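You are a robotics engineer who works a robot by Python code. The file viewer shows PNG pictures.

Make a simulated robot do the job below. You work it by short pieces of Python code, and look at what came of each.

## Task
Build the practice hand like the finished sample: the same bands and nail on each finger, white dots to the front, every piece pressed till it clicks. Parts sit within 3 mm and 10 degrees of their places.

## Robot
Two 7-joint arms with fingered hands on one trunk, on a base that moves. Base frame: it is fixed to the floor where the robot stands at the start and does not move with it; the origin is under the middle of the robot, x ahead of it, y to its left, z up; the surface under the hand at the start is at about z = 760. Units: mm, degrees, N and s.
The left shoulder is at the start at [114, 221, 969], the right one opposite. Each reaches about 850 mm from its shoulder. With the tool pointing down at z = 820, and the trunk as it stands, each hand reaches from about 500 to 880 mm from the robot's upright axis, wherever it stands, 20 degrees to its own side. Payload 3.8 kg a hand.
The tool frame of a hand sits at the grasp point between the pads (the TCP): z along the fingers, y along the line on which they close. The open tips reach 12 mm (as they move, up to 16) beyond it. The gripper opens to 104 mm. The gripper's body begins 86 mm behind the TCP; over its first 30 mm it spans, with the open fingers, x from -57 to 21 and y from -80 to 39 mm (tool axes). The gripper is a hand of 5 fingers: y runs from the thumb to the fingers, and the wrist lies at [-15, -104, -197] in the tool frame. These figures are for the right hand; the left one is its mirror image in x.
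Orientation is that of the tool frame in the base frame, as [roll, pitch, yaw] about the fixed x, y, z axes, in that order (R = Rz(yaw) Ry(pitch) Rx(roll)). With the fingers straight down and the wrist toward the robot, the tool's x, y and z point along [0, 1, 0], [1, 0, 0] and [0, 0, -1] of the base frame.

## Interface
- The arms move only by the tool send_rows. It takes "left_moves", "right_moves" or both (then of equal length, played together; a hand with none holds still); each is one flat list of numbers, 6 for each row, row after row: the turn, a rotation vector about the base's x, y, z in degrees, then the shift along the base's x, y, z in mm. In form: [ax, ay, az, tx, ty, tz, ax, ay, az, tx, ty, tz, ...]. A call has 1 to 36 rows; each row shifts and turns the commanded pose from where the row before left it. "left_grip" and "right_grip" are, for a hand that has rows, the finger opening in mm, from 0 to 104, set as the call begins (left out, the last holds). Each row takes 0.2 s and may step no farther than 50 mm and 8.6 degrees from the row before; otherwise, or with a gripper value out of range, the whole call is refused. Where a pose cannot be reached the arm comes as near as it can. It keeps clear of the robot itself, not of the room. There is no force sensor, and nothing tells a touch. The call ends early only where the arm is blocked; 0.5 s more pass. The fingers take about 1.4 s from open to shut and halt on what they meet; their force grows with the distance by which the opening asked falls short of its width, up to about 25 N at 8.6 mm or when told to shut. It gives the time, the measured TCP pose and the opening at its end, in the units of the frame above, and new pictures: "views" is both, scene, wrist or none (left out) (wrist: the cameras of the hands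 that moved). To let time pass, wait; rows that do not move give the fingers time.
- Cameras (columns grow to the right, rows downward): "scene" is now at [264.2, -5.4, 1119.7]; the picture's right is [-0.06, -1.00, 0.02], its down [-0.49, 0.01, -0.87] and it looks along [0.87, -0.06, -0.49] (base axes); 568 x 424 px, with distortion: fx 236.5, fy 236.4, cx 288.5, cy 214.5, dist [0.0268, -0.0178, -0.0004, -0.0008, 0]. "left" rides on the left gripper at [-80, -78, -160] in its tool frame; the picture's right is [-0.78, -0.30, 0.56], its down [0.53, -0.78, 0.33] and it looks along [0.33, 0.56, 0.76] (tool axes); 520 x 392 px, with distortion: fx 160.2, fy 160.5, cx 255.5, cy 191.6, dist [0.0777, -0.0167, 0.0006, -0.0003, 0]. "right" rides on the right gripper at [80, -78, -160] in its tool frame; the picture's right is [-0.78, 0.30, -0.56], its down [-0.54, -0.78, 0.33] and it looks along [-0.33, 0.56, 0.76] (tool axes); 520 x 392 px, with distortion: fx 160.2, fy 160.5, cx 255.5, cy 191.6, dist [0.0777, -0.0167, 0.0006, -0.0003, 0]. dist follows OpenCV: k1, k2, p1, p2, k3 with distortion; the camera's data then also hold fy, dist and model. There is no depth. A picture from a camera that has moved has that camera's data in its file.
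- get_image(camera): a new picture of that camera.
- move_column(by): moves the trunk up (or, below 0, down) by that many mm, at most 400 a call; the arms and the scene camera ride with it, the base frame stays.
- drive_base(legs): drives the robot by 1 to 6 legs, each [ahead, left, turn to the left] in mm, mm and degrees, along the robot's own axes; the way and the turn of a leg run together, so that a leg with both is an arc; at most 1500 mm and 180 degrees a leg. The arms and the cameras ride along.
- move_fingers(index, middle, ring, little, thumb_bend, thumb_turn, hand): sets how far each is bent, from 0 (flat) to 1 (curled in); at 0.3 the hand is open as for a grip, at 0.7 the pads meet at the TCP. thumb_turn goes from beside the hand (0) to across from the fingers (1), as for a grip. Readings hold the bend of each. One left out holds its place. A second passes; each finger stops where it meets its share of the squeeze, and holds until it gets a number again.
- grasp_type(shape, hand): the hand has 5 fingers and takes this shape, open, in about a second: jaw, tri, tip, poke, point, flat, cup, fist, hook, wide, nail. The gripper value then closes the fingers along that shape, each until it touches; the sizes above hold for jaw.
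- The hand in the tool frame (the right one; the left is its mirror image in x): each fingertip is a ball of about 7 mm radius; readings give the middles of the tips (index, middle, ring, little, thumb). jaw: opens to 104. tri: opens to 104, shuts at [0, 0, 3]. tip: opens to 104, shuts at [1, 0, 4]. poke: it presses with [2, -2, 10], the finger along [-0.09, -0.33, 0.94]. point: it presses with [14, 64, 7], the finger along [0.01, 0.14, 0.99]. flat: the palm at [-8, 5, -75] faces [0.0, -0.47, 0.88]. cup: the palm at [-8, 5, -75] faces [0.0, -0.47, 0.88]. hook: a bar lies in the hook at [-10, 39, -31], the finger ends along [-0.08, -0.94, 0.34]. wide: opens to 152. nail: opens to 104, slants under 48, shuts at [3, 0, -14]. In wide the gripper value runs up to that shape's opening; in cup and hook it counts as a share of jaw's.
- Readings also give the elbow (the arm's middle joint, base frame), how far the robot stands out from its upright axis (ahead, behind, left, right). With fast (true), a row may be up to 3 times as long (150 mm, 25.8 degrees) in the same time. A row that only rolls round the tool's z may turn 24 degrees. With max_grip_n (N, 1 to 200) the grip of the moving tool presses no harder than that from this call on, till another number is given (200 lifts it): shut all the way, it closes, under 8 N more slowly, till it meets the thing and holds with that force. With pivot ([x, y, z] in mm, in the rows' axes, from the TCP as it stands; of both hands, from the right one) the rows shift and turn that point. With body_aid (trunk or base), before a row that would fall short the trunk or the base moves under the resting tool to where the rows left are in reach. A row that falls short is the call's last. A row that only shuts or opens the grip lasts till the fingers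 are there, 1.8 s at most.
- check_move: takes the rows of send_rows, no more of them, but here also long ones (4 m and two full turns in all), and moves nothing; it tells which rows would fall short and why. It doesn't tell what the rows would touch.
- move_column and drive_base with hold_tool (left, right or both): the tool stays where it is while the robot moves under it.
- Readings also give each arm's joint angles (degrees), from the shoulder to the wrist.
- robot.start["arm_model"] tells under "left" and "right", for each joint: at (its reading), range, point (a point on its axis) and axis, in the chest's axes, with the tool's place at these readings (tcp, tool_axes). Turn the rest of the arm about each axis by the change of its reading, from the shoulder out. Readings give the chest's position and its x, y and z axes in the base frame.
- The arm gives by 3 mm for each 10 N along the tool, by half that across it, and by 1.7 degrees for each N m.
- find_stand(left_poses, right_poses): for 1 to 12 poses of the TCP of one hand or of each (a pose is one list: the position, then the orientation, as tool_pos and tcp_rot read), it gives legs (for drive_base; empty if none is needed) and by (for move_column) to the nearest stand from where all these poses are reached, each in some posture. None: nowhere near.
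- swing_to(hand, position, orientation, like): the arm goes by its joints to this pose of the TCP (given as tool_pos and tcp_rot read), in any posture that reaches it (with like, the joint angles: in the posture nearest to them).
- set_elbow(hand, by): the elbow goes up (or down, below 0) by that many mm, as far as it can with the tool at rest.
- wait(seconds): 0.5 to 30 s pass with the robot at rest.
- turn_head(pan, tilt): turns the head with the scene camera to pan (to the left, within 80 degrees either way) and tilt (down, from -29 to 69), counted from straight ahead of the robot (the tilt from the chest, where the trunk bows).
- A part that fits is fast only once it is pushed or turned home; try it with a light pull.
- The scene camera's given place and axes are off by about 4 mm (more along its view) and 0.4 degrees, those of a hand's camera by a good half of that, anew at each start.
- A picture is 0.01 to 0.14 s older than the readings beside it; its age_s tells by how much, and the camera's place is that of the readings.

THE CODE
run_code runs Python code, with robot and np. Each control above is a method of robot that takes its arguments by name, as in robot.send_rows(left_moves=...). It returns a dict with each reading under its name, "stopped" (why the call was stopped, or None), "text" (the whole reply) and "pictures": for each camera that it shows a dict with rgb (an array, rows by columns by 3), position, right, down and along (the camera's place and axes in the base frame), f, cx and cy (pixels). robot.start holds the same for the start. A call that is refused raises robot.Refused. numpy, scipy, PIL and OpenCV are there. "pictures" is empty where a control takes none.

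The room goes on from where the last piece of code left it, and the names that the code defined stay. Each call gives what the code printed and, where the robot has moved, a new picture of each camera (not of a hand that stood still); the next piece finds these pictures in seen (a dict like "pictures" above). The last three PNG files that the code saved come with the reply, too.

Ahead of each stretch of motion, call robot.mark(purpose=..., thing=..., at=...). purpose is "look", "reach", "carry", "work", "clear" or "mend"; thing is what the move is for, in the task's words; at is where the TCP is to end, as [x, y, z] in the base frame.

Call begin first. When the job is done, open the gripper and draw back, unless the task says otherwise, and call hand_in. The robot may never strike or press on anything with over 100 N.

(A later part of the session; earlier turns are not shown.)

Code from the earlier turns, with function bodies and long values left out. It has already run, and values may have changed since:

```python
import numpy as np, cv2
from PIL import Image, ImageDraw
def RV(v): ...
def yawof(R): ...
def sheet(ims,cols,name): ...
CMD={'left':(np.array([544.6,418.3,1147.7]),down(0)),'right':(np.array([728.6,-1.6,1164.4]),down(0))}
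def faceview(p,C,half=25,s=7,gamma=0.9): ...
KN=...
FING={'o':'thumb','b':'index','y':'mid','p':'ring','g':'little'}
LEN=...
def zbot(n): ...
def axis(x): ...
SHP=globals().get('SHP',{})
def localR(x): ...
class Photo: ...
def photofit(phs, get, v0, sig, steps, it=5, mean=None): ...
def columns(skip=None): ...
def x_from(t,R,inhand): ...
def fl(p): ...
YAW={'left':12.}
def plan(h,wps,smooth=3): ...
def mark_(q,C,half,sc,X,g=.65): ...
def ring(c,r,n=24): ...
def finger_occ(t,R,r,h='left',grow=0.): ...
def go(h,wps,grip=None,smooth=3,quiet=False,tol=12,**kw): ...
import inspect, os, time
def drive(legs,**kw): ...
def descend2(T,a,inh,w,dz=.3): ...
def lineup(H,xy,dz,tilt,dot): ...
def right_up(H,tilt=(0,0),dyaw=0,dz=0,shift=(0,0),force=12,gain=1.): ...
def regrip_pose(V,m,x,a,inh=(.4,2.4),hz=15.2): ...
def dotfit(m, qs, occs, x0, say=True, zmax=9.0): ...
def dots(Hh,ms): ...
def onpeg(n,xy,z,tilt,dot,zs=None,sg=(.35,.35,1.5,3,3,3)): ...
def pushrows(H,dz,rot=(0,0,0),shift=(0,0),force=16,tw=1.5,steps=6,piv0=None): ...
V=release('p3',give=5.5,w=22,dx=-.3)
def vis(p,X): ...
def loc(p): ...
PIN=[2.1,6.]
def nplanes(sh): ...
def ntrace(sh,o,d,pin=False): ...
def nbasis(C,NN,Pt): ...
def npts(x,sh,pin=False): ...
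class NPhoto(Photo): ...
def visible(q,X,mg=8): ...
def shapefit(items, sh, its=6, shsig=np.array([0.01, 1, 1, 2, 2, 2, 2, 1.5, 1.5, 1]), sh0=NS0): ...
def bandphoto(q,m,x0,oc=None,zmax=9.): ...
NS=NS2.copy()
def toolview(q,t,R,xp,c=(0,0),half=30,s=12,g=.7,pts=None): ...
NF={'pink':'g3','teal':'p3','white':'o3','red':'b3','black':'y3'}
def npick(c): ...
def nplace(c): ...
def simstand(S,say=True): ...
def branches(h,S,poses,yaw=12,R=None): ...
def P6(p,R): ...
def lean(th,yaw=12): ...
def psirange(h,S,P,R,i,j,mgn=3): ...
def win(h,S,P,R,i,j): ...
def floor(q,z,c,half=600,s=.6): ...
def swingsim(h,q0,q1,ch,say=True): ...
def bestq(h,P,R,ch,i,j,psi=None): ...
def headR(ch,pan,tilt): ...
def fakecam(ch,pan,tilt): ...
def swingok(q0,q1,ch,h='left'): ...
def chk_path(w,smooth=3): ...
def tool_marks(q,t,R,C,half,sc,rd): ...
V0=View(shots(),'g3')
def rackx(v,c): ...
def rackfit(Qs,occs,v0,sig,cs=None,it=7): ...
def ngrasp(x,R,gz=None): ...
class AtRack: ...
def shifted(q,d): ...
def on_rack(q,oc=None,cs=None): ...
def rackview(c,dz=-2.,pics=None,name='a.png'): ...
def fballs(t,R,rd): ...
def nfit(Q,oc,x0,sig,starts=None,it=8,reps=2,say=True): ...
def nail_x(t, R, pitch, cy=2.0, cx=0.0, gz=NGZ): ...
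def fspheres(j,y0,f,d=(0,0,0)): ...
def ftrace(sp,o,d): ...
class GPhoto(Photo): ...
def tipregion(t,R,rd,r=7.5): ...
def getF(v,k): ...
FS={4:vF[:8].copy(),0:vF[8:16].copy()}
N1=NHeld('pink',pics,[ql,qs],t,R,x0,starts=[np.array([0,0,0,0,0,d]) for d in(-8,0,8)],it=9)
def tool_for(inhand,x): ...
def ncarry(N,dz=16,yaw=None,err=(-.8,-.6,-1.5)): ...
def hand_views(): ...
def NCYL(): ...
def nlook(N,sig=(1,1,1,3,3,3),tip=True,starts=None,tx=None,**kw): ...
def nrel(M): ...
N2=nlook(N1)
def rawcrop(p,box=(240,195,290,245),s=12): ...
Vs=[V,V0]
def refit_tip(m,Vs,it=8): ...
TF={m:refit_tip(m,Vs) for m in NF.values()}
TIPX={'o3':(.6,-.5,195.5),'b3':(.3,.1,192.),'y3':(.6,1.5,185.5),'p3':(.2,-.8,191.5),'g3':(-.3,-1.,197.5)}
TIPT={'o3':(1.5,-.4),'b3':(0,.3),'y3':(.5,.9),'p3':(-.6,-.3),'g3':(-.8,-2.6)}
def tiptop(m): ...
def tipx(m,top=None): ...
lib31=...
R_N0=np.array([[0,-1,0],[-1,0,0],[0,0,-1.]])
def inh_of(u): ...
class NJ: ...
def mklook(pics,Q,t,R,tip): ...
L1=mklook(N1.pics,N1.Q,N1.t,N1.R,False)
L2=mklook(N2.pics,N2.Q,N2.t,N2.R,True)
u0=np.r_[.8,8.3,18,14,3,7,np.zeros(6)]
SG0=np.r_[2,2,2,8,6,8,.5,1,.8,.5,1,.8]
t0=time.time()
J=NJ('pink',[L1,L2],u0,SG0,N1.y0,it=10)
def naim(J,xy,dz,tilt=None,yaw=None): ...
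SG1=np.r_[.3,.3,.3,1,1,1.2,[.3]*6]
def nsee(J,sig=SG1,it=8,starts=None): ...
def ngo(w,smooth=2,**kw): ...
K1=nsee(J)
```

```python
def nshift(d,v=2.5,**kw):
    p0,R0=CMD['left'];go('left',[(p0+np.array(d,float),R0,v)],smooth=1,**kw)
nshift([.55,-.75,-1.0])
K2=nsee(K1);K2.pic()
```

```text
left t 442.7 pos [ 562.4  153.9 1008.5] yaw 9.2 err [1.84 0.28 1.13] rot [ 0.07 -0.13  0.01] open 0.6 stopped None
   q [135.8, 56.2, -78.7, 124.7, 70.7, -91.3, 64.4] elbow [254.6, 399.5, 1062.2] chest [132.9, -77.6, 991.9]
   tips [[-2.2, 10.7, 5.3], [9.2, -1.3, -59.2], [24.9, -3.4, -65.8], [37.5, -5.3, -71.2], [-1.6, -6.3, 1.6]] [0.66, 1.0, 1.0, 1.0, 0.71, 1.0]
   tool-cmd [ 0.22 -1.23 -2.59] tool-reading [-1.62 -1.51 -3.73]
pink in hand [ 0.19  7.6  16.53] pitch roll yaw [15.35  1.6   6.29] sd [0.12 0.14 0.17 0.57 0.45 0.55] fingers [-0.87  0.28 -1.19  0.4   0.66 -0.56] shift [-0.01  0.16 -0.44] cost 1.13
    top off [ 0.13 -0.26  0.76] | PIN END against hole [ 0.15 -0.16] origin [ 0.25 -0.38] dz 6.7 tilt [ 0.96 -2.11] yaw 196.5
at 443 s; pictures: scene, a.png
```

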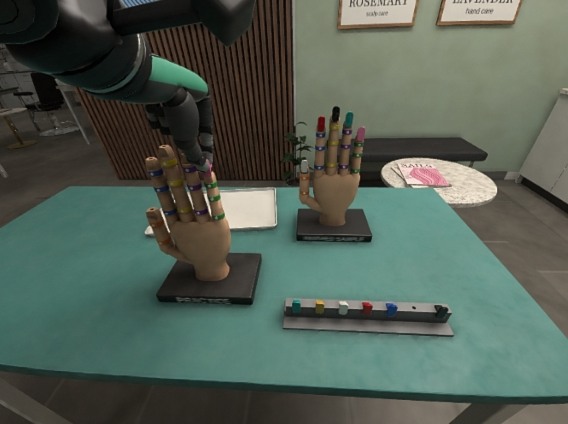

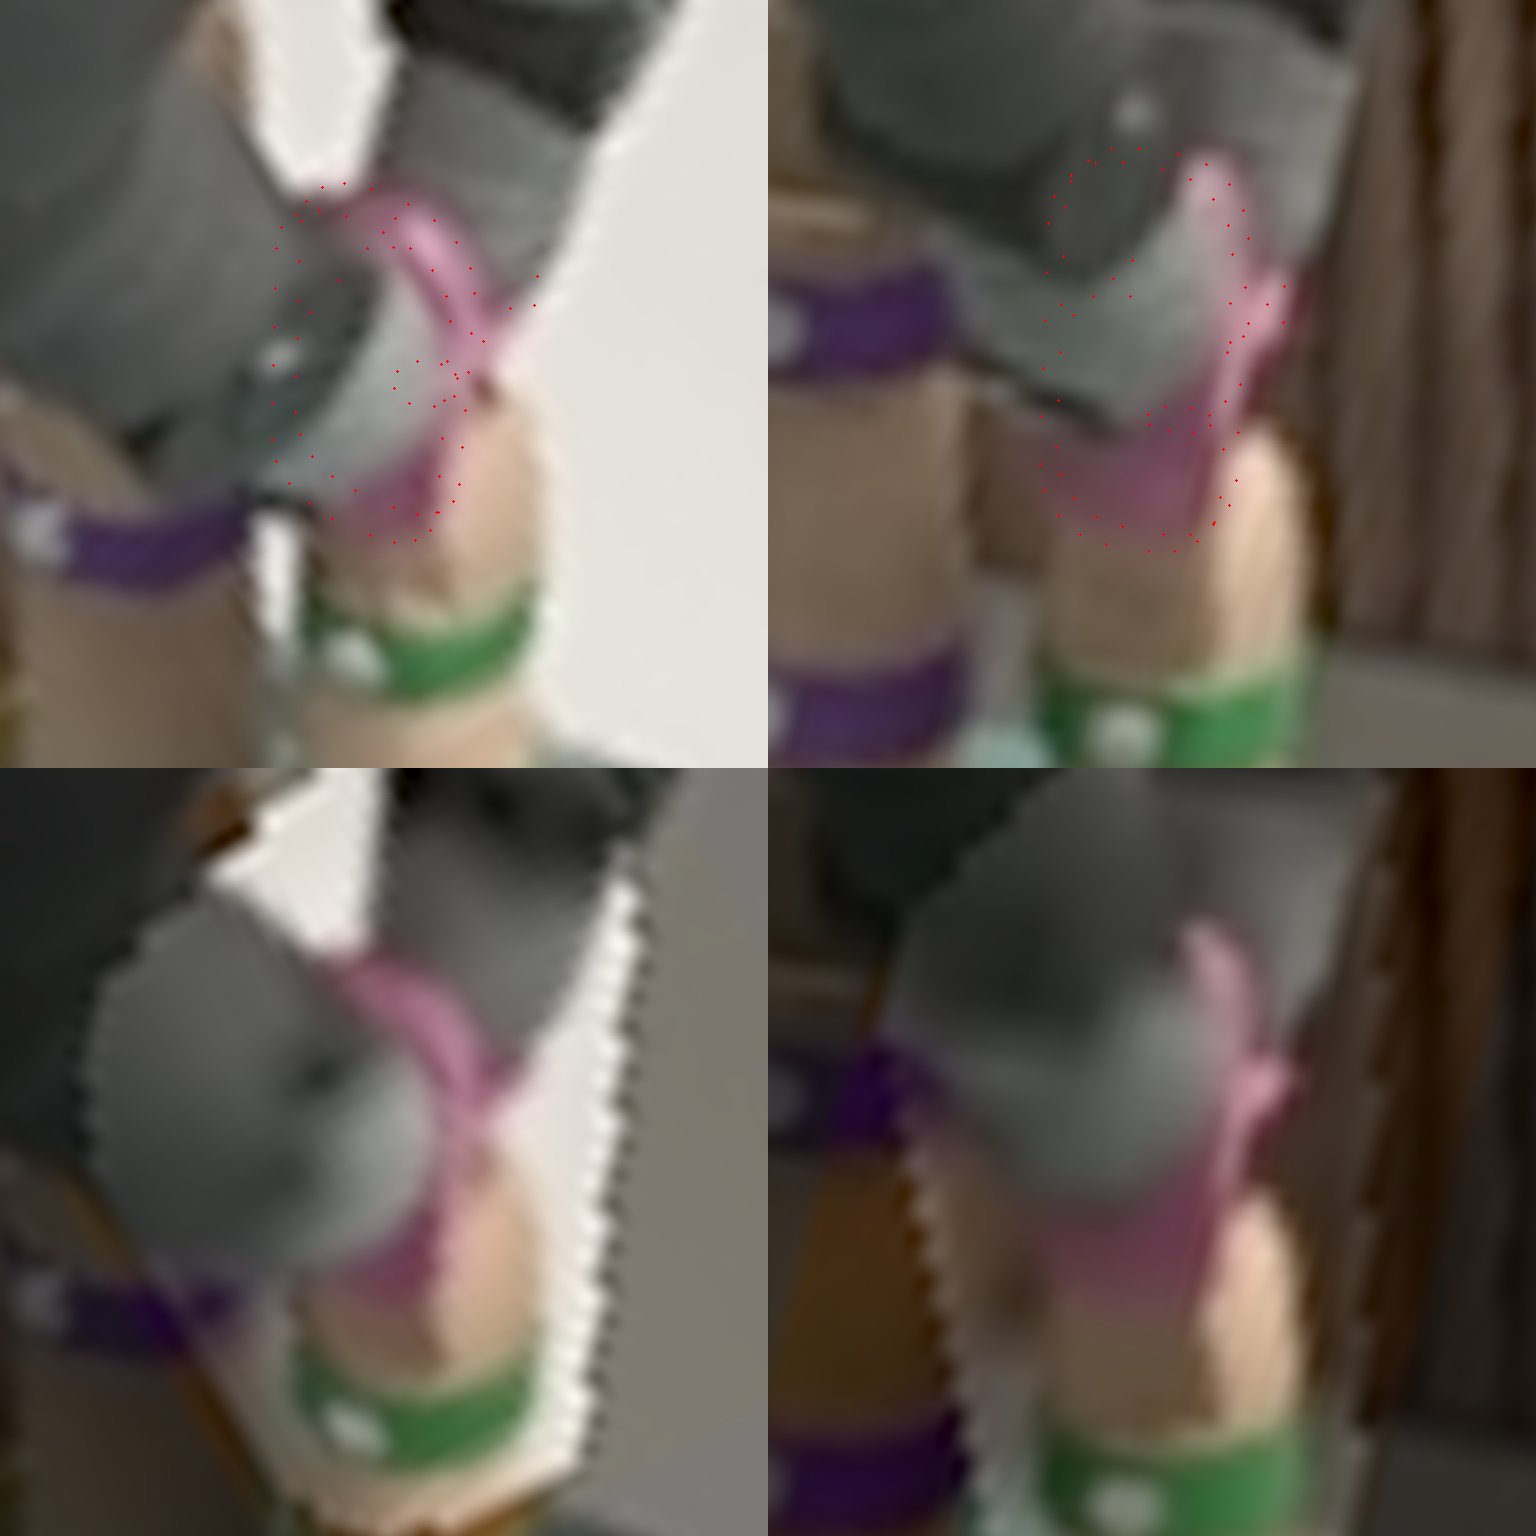

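```python
import os
import inspect
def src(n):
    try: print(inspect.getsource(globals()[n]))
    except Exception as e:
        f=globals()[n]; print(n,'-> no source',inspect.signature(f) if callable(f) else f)
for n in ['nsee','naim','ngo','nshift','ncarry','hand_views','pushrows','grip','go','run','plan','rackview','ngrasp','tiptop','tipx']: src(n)
print(CMD,YAW); print(PIN,NS)
```

```text
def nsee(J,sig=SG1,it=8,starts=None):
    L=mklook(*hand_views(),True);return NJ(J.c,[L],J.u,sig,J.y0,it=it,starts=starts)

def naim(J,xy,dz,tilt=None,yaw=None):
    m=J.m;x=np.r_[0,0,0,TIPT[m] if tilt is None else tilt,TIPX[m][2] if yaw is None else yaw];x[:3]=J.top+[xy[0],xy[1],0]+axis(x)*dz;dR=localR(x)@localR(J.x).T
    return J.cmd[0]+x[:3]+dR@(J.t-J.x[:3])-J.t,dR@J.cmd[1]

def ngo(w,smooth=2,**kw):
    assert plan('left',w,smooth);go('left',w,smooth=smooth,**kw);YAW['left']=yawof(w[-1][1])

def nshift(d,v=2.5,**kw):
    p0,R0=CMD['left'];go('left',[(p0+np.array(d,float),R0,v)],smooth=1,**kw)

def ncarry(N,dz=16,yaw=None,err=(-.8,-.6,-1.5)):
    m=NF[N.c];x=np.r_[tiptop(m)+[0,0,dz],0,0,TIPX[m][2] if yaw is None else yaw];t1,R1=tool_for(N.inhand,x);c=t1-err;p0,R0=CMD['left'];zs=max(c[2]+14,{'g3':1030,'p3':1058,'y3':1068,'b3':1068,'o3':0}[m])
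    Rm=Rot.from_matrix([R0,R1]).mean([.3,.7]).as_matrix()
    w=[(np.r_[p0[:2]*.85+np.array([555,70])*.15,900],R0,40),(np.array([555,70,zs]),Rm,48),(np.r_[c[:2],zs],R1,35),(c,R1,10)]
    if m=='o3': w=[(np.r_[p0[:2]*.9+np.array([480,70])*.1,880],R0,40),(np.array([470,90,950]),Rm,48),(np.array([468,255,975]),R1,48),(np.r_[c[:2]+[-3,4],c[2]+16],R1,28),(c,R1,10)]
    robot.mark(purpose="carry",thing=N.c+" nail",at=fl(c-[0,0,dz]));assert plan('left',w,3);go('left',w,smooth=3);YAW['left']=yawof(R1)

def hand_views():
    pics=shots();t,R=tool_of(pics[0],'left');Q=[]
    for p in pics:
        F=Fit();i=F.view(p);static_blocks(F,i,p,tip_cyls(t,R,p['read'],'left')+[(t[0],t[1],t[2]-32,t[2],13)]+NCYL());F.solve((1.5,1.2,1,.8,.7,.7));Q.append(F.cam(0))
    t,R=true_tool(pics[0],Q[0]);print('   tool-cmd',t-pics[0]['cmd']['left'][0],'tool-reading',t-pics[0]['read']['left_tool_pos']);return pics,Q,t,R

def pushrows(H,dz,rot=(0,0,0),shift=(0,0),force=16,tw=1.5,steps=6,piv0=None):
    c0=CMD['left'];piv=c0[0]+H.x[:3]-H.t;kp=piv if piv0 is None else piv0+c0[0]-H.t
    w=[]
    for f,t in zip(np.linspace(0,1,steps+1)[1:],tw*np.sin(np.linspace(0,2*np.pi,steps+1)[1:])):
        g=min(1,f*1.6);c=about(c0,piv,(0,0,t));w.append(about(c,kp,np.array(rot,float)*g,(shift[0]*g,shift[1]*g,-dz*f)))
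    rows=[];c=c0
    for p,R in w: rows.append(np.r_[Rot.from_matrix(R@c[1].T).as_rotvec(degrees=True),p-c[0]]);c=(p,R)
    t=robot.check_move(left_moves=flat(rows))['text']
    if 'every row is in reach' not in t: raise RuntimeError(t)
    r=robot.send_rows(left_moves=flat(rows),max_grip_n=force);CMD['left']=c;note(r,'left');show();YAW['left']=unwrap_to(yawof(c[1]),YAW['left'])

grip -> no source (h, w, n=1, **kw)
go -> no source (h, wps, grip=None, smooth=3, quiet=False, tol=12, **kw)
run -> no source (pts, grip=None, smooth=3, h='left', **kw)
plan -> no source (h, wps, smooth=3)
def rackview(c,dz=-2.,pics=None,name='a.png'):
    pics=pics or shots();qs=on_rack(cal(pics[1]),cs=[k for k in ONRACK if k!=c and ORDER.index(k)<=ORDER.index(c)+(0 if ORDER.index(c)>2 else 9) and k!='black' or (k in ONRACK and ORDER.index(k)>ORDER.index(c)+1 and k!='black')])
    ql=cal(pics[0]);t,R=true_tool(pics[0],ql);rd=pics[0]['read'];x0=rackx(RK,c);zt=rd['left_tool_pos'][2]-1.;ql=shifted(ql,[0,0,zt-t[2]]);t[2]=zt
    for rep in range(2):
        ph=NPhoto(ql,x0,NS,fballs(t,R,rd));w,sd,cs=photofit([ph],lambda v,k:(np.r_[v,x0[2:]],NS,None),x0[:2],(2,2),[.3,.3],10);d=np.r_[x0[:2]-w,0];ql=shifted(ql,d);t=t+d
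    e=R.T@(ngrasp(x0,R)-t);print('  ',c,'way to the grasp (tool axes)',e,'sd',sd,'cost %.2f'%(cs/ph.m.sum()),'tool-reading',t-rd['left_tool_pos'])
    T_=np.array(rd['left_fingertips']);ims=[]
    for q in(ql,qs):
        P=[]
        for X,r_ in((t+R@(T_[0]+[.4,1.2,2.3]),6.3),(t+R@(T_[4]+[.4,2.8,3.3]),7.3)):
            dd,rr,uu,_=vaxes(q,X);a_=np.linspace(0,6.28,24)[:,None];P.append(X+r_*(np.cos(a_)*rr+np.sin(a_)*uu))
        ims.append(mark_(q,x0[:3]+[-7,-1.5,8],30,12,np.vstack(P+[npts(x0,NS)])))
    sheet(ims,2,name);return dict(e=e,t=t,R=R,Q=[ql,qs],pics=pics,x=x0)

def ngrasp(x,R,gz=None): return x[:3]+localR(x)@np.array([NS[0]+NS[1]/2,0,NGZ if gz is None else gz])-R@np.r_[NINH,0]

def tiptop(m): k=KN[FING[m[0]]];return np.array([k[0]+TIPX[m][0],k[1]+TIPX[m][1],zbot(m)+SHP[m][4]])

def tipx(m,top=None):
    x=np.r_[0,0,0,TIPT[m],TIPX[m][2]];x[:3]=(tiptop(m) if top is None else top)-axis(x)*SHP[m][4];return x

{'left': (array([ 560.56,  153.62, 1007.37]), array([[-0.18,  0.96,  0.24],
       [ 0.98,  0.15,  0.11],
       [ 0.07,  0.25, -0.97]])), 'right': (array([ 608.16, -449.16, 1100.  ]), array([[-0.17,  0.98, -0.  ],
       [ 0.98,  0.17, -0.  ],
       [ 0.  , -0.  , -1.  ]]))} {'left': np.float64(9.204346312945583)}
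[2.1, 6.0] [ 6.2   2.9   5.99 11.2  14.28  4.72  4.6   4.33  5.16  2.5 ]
at 443 s; pictures: none, as the robot has not moved
```

```python
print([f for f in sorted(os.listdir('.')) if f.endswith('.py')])
K2.pic(plain=True)
print(K2.u,K2.x,K2.top,K2.dz)
```

```text
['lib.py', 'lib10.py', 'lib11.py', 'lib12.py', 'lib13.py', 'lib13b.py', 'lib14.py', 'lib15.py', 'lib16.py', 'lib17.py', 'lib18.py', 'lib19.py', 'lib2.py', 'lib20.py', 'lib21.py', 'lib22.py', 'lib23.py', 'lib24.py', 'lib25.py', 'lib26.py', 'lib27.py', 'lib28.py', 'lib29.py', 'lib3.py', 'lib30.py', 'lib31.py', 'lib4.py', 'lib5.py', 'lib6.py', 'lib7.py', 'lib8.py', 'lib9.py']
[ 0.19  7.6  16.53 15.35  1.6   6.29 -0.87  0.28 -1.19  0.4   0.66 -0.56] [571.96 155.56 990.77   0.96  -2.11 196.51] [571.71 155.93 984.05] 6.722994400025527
at 443 s; pictures: a.png
```

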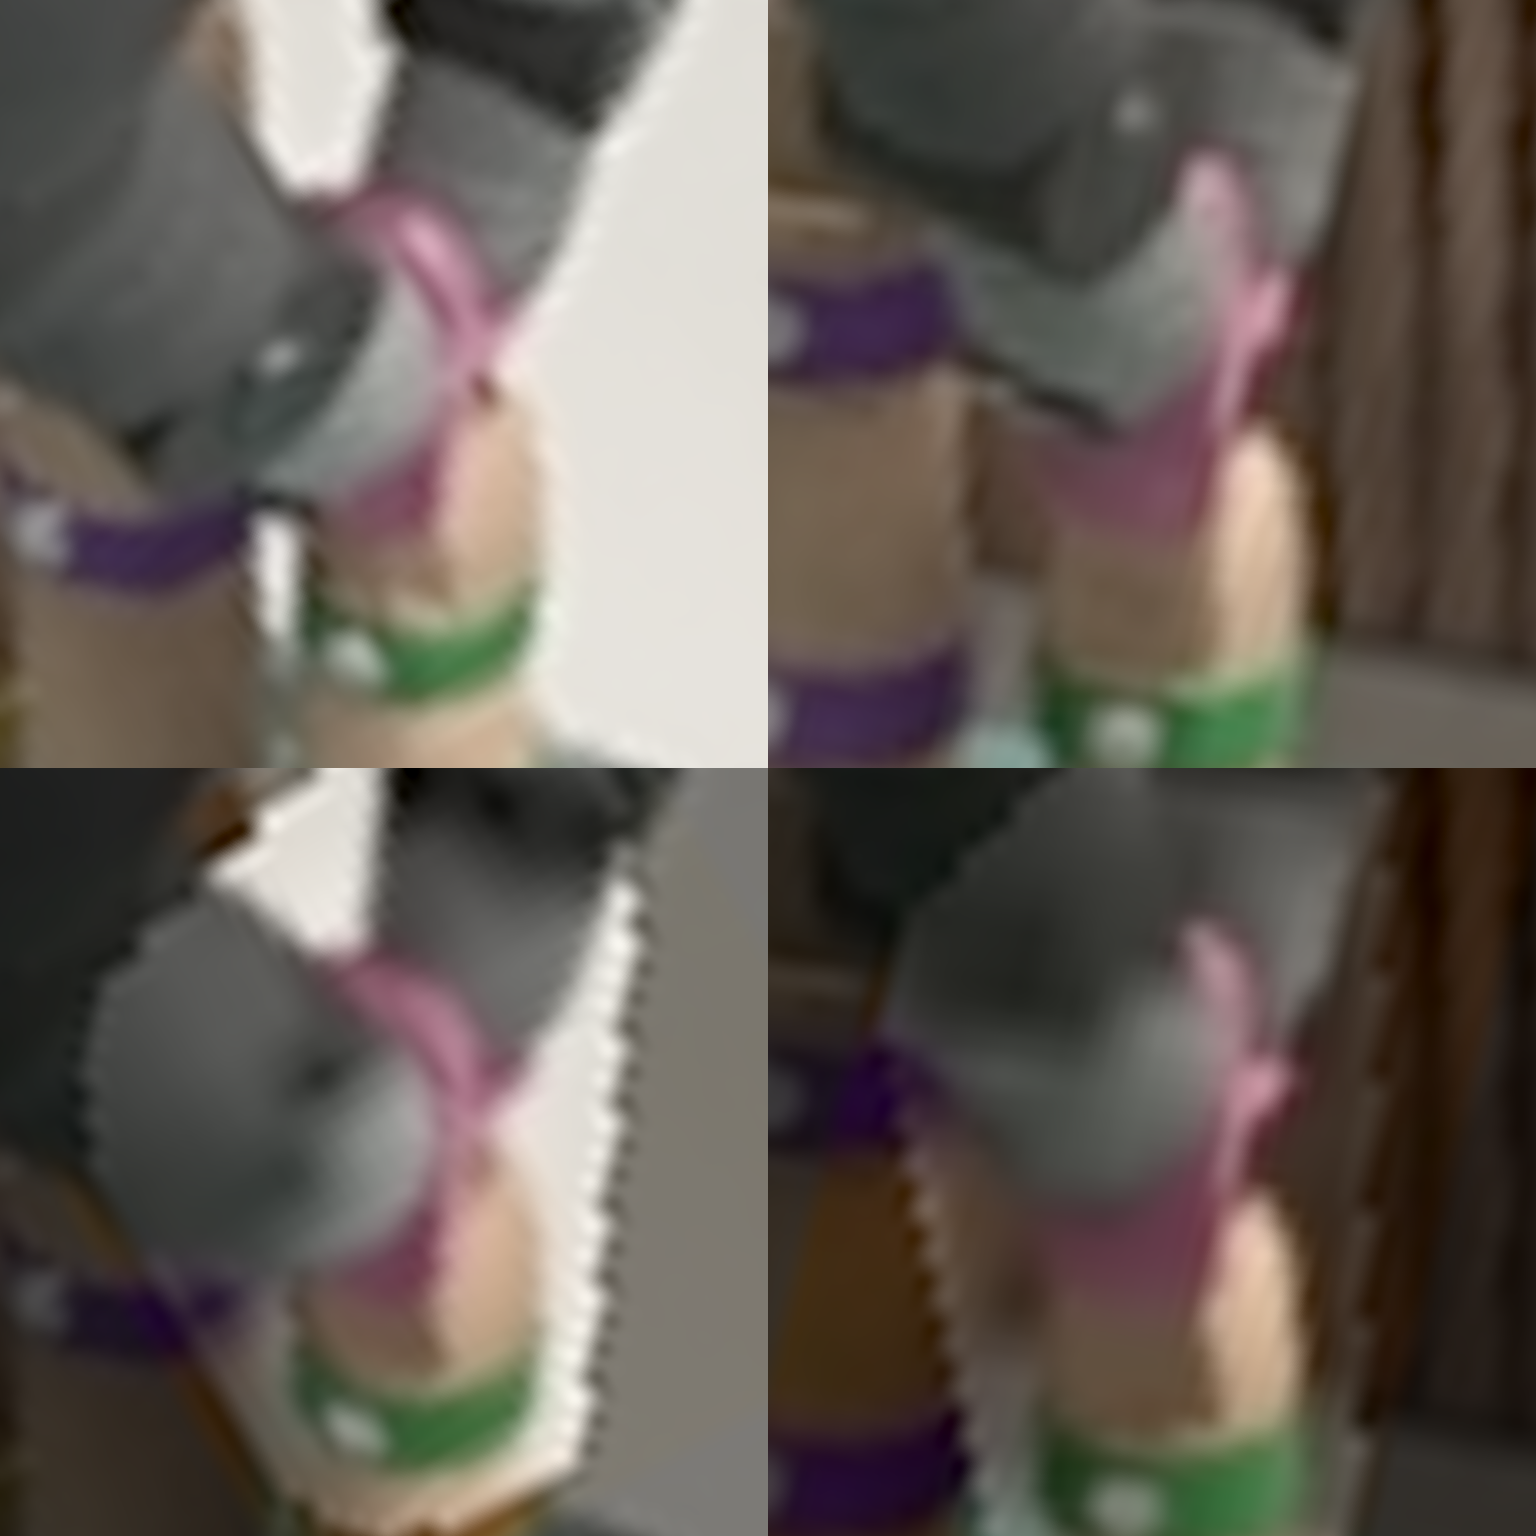

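```python
robot.mark(purpose="carry",thing="pink nail",at=fl(CMD['left'][0]+[0,0,-7]))
nshift([0,0.1,-3.5],v=2)
K3=nsee(K2,sig=np.r_[np.array(SG1[:6])*2,SG1[6:]]);K3.pic(plain=True);print(SG1)
```

```text
left t 443.5 pos [ 560.8  154.4 1003.6] yaw 9.2 err [ 0.24  0.68 -0.27] rot [ 0.07 -0.13  0.01] open 0.6 stopped None
   q [135.5, 56.4, -78.8, 125.2, 70.3, -91.1, 64.6] elbow [254.7, 400.5, 1060.1] chest [132.9, -77.7, 991.9]
   tips [[-2.2, 10.7, 5.3], [9.2, -1.3, -59.2], [24.9, -3.4, -65.8], [37.5, -5.3, -71.2], [-1.6, -6.3, 1.6]] [0.66, 1.0, 1.0, 1.0, 0.71, 1.0]
   tool-cmd [ 0.27 -1.14 -2.07] tool-reading [ 0.03 -1.82 -1.81]
pink in hand [ 0.5   8.1  17.08] pitch roll yaw [15.2   0.21  5.9 ] sd [0.14 0.18 0.19 0.74 0.56 0.71] fingers [-0.86  0.55 -1.11  0.29  0.53 -0.76] shift [-0.76 -0.2   0.12] cost 1.15
    top off [ 0.31 -0.19  0.4 ] | PIN END against hole [0.56 0.53] origin [0.67 0.17] dz 3.7 tilt [ 1.07 -3.45] yaw 196.1
[0.3 0.3 0.3 1.  1.  1.2 0.3 0.3 0.3 0.3 0.3 0.3]
at 443 s; pictures: scene, left, a.png
```

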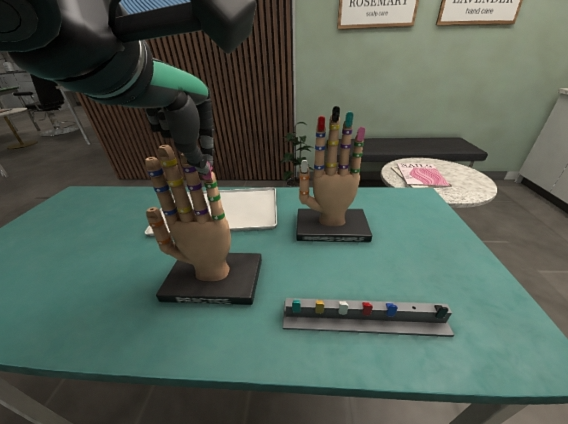

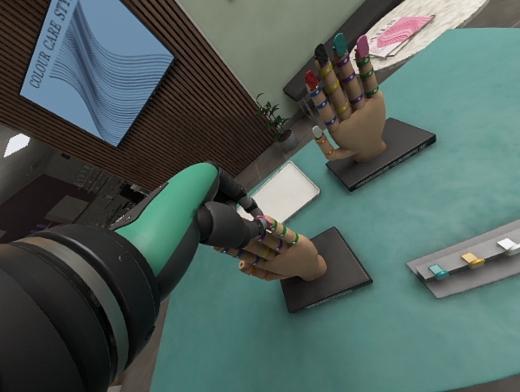

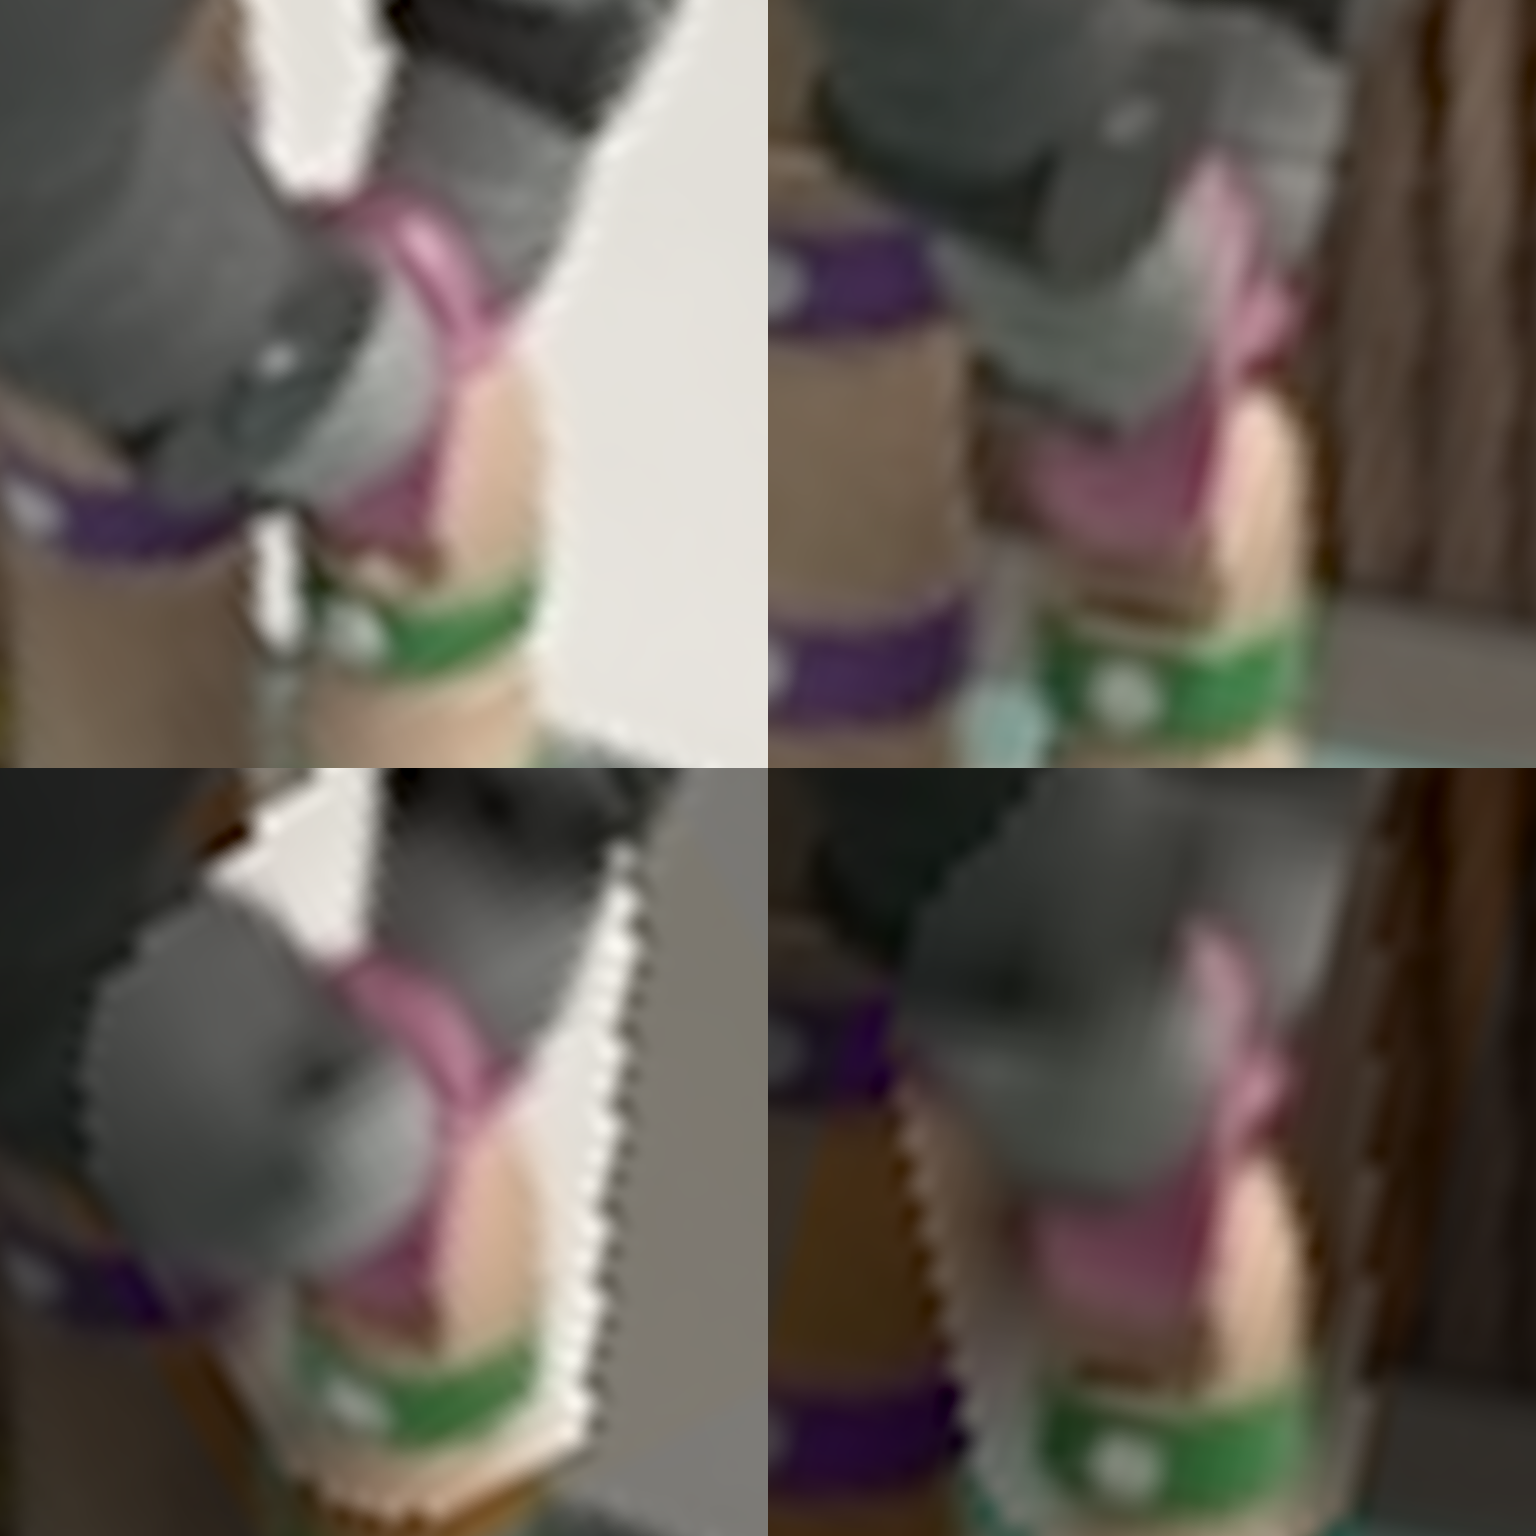

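```python
robot.mark(purpose="work",thing="pink nail",at=fl(CMD['left'][0]+[0,0,-5]))
nshift([-0.3,0,-5],v=1.7,max_grip_n=16)
SG2=np.r_[.8,.8,1.5,2.5,2.5,2.5,.5,.5,.5,.5,.5,.5]
K4=nsee(K3,sig=SG2,starts=[np.zeros(6),np.r_[0,-.5,-2,0,0,0]]);K4.pic(plain=True)
```

```text
left t 444.3 pos [ 560.2  153.1 1001.8] yaw 9.1 err [-0.06 -0.62  2.93] rot [ 0.02 -0.44 -0.11] open 0.5 stopped None
   q [135.1, 56.8, -78.9, 125.8, 69.8, -90.9, 64.9] elbow [253.1, 402.3, 1059.1] chest [132.4, -77.8, 992.1]
   tips [[-2.2, 10.7, 5.3], [9.2, -1.3, -59.2], [23.9, -4.3, -64.1], [37.3, -6.0, -70.7], [-1.8, -3.0, 1.2]] [0.65, 1.0, 1.0, 1.0, 0.72, 1.0]
   tool-cmd [ 0.49 -0.48 -1.02] tool-reading [ 0.56  0.14 -3.95]
       [ 0.05  8.93 16.43 17.63 -1.69  5.75] 1716
       [-0.25  8.12 15.76 18.55 -0.76  6.14] 1726
pink in hand [ 0.05  8.93 16.43] pitch roll yaw [17.63 -1.69  5.75] sd [0.14 0.17 0.19 0.62 0.63 0.79] fingers [-1.34  1.78 -1.56  0.09  0.34 -1.3 ] shift [ 0.05 -0.5   0.35] cost 1.18
    top off [ 0.15  0.42 -0.04] | PIN END against hole [1.09 0.32] origin [ 1.48 -0.19] dz 1.0 tilt [ 3.78 -4.86] yaw 196.1
at 445 s; pictures: scene, left, a.png
```

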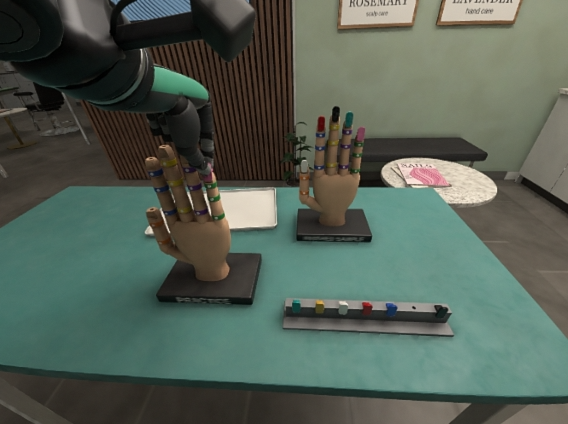

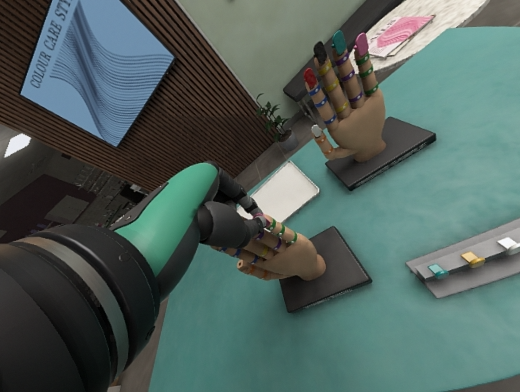

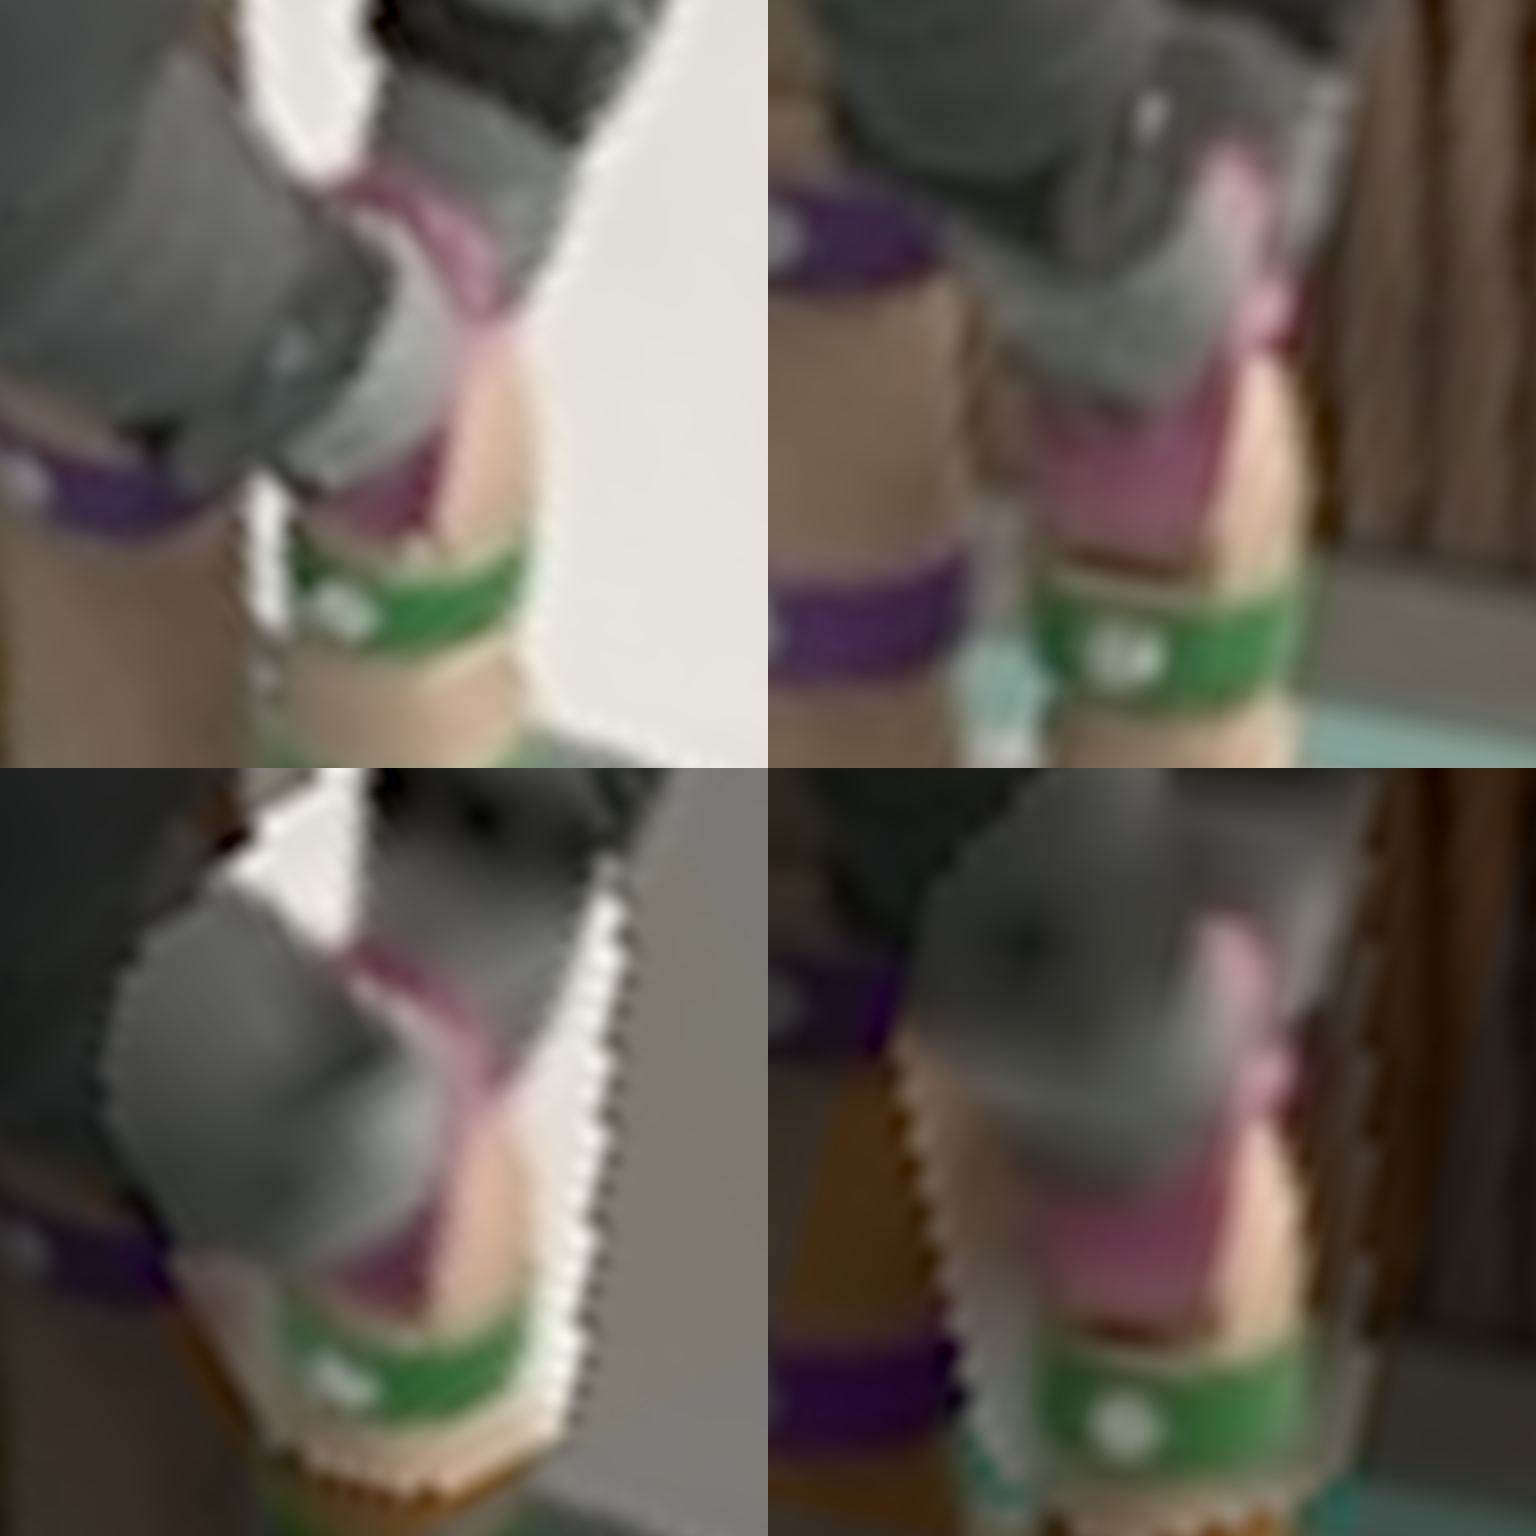

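```python
nshift([-1.0,0.4,-3.2],v=1.2,max_grip_n=18)
K5=nsee(K4,sig=SG2,starts=[np.zeros(6),np.r_[0,-.5,-2,0,0,0]]);K5.pic(plain=True)
```

```text
left t 445.6 pos [ 560.   153.1 1000.3] yaw 9.3 err [ 0.74 -1.02  4.63] rot [-0.06 -0.56  0.09] open 0.5 stopped None
   q [134.8, 57.2, -78.9, 126.3, 69.4, -90.7, 65.2] elbow [251.8, 404.5, 1055.8] chest [132.4, -78.0, 992.0]
   tips [[-2.2, 10.7, 5.3], [9.2, -1.3, -59.2], [25.1, -3.2, -65.8], [37.3, -6.0, -70.7], [-1.8, -3.0, 1.2]] [0.65, 1.0, 1.0, 1.0, 0.72, 1.0]
   tool-cmd [2.75 0.96 0.41] tool-reading [ 2.01  1.98 -4.22]
       [ 0.06  9.68 15.85 14.45 -1.37  6.7 ] 1732
       [-0.12  9.1  15.63 16.99 -0.55  7.74] 1726
pink in hand [-0.12  9.1  15.63] pitch roll yaw [16.99 -0.55  7.74] sd [0.14 0.18 0.23 0.75 0.57 0.82] fingers [-1.84  2.01 -2.59  0.14  0.01 -0.9 ] shift [-0.46 -0.75  0.15] cost 1.19
    top off [ 0.87  1.15 -0.4 ] | PIN END against hole [1.83 1.07] origin [2.1  0.67] dz 0.5 tilt [ 2.57 -3.79] yaw 198.0
at 446 s; pictures: scene, a.png
```

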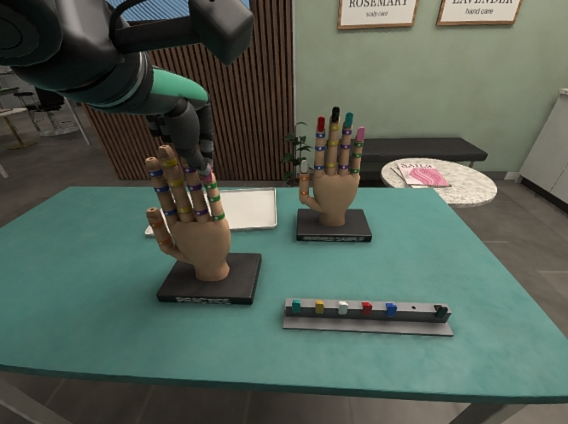

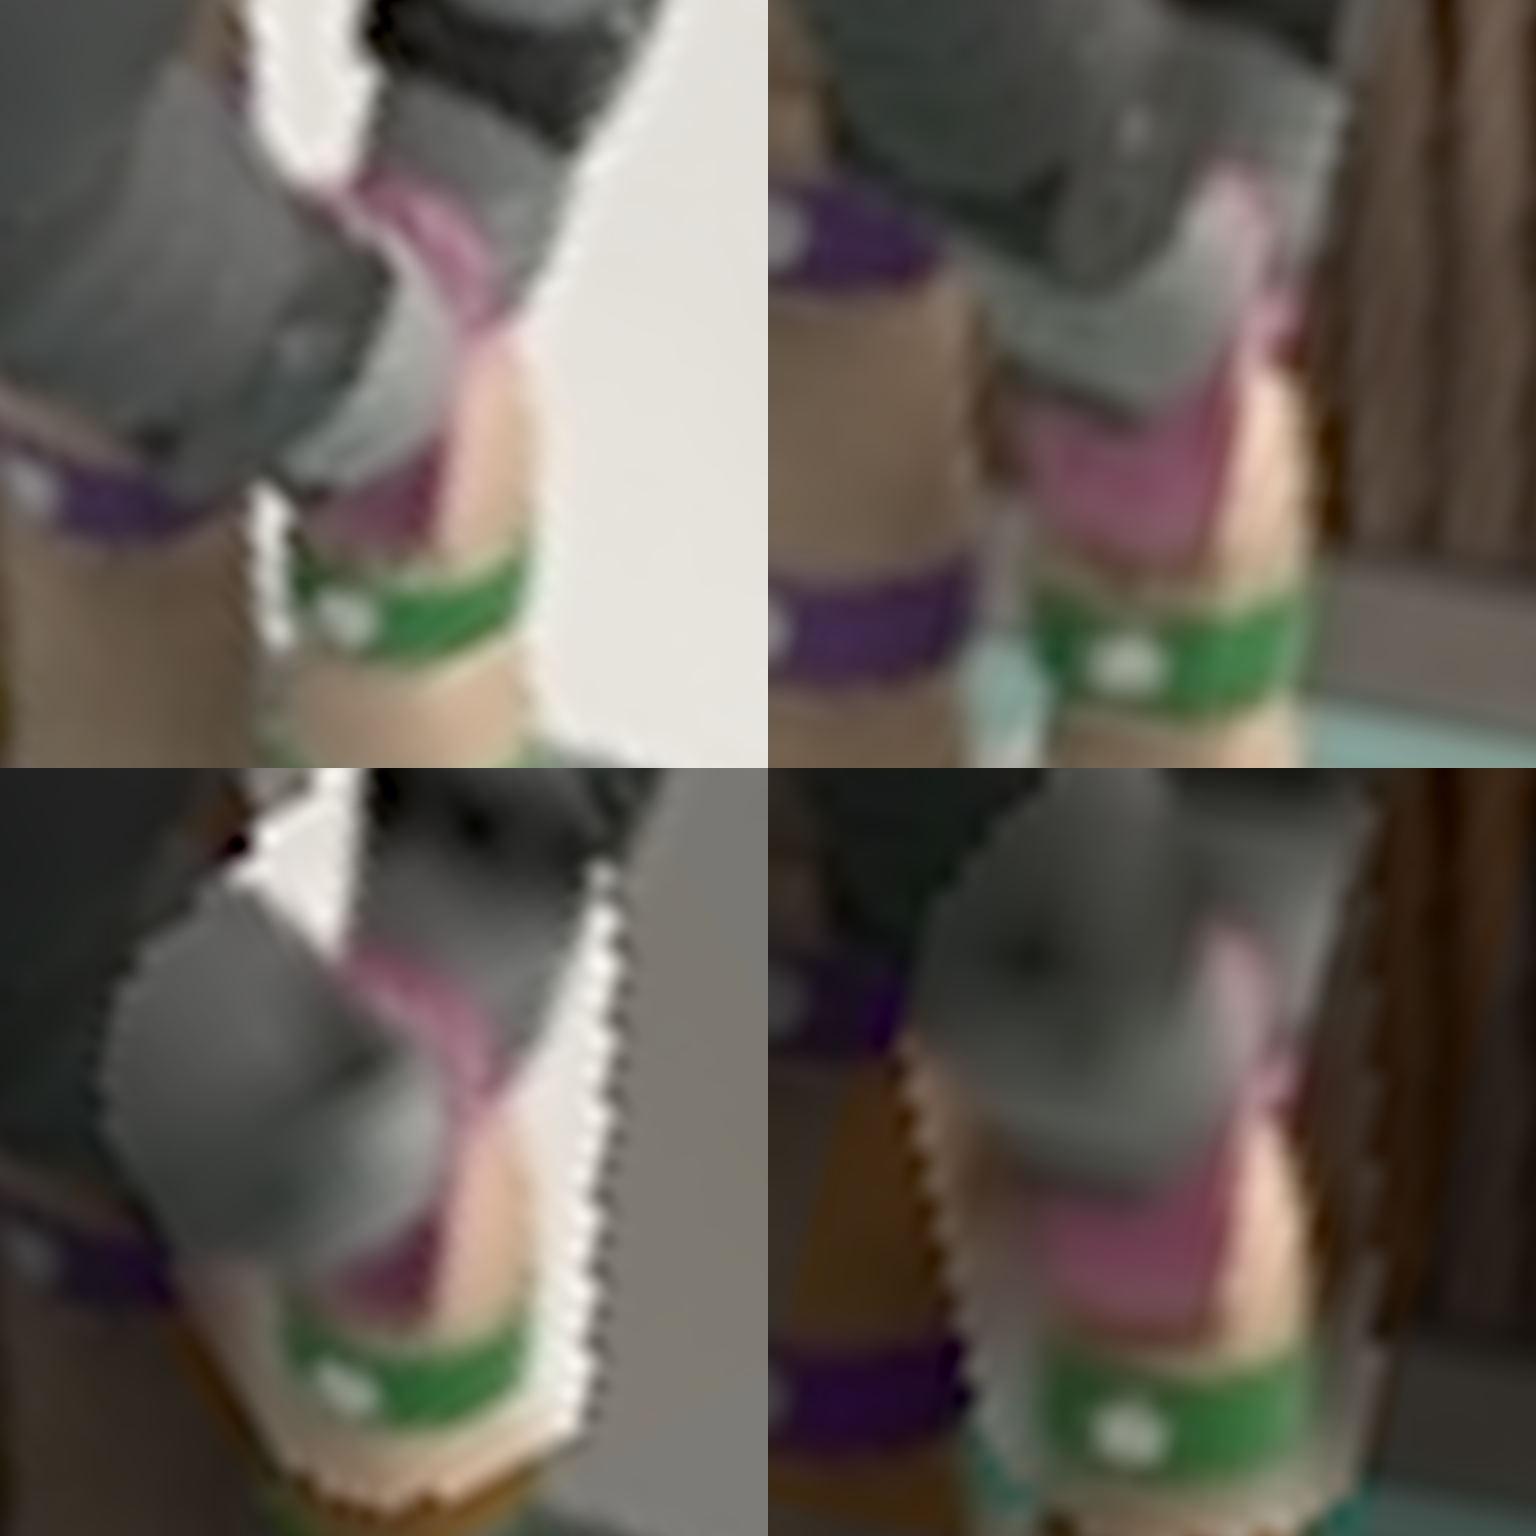

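```python
nshift([0,-0.5,4.5],v=2.3)
nshift([0,0,3.5],v=1.8,max_grip_n=4)
K6=nsee(K5,sig=SG2,starts=[np.zeros(6),np.r_[0,.6,2.5,0,0,0]]);K6.pic(plain=True)
```

```text
left t 446.2 pos [ 560.   152.9 1000.5] yaw 9.3 err [ 0.74 -0.72  0.33] rot [-0.01 -0.25  0.11] open 0.5 stopped None
   q [134.9, 56.9, -78.8, 126.0, 69.7, -91.0, 65.0] elbow [254.2, 399.7, 1055.2] chest [133.7, -76.9, 992.8]
   tips [[-2.2, 10.7, 5.3], [9.2, -1.3, -59.2], [25.1, -3.2, -65.8], [37.3, -6.0, -70.7], [-1.8, -3.0, 1.2]] [0.65, 1.0, 1.0, 1.0, 0.72, 1.0]
left t 447.2 pos [ 559.3  153.4 1001.8] yaw 9.2 err [ 0.04 -0.22 -1.87] rot [-0.05 -0.05  0.02] open 2.0 stopped None
   q [135.0, 56.6, -78.5, 125.6, 70.2, -91.3, 64.7] elbow [254.2, 401.5, 1059.7] chest [133.3, -76.9, 991.6]
   tips [[-0.9, 7.0, 3.7], [9.2, -1.3, -59.2], [25.1, -3.2, -65.8], [37.3, -6.0, -70.7], [0.4, -8.4, 3.2]] [0.7, 1.0, 1.0, 1.0, 0.69, 1.0]
   tool-cmd [ 1.04 -0.16 -3.89] tool-reading [ 1.01  0.06 -2.03]
       [ 0.81  8.05 18.78 16.14  2.13  1.01] 1980
       [ 0.3   7.49 18.8  12.98  0.04  0.12] 1964
pink in hand [ 0.3   7.49 18.8 ] pitch roll yaw [12.98  0.04  0.12] sd [0.13 0.16 0.2  0.72 0.64 0.7 ] fingers [-0.51 -0.36 -2.    0.84 -0.87  0.31] shift [ 0.11 -0.28 -0.64] cost 1.30
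    top off [-0.72  0.03  0.26] | PIN END against hole [1.07 1.08] origin [0.98 0.67] dz -0.0 tilt [-0.84 -3.89] yaw 190.2
at 447 s; pictures: scene, a.png
```

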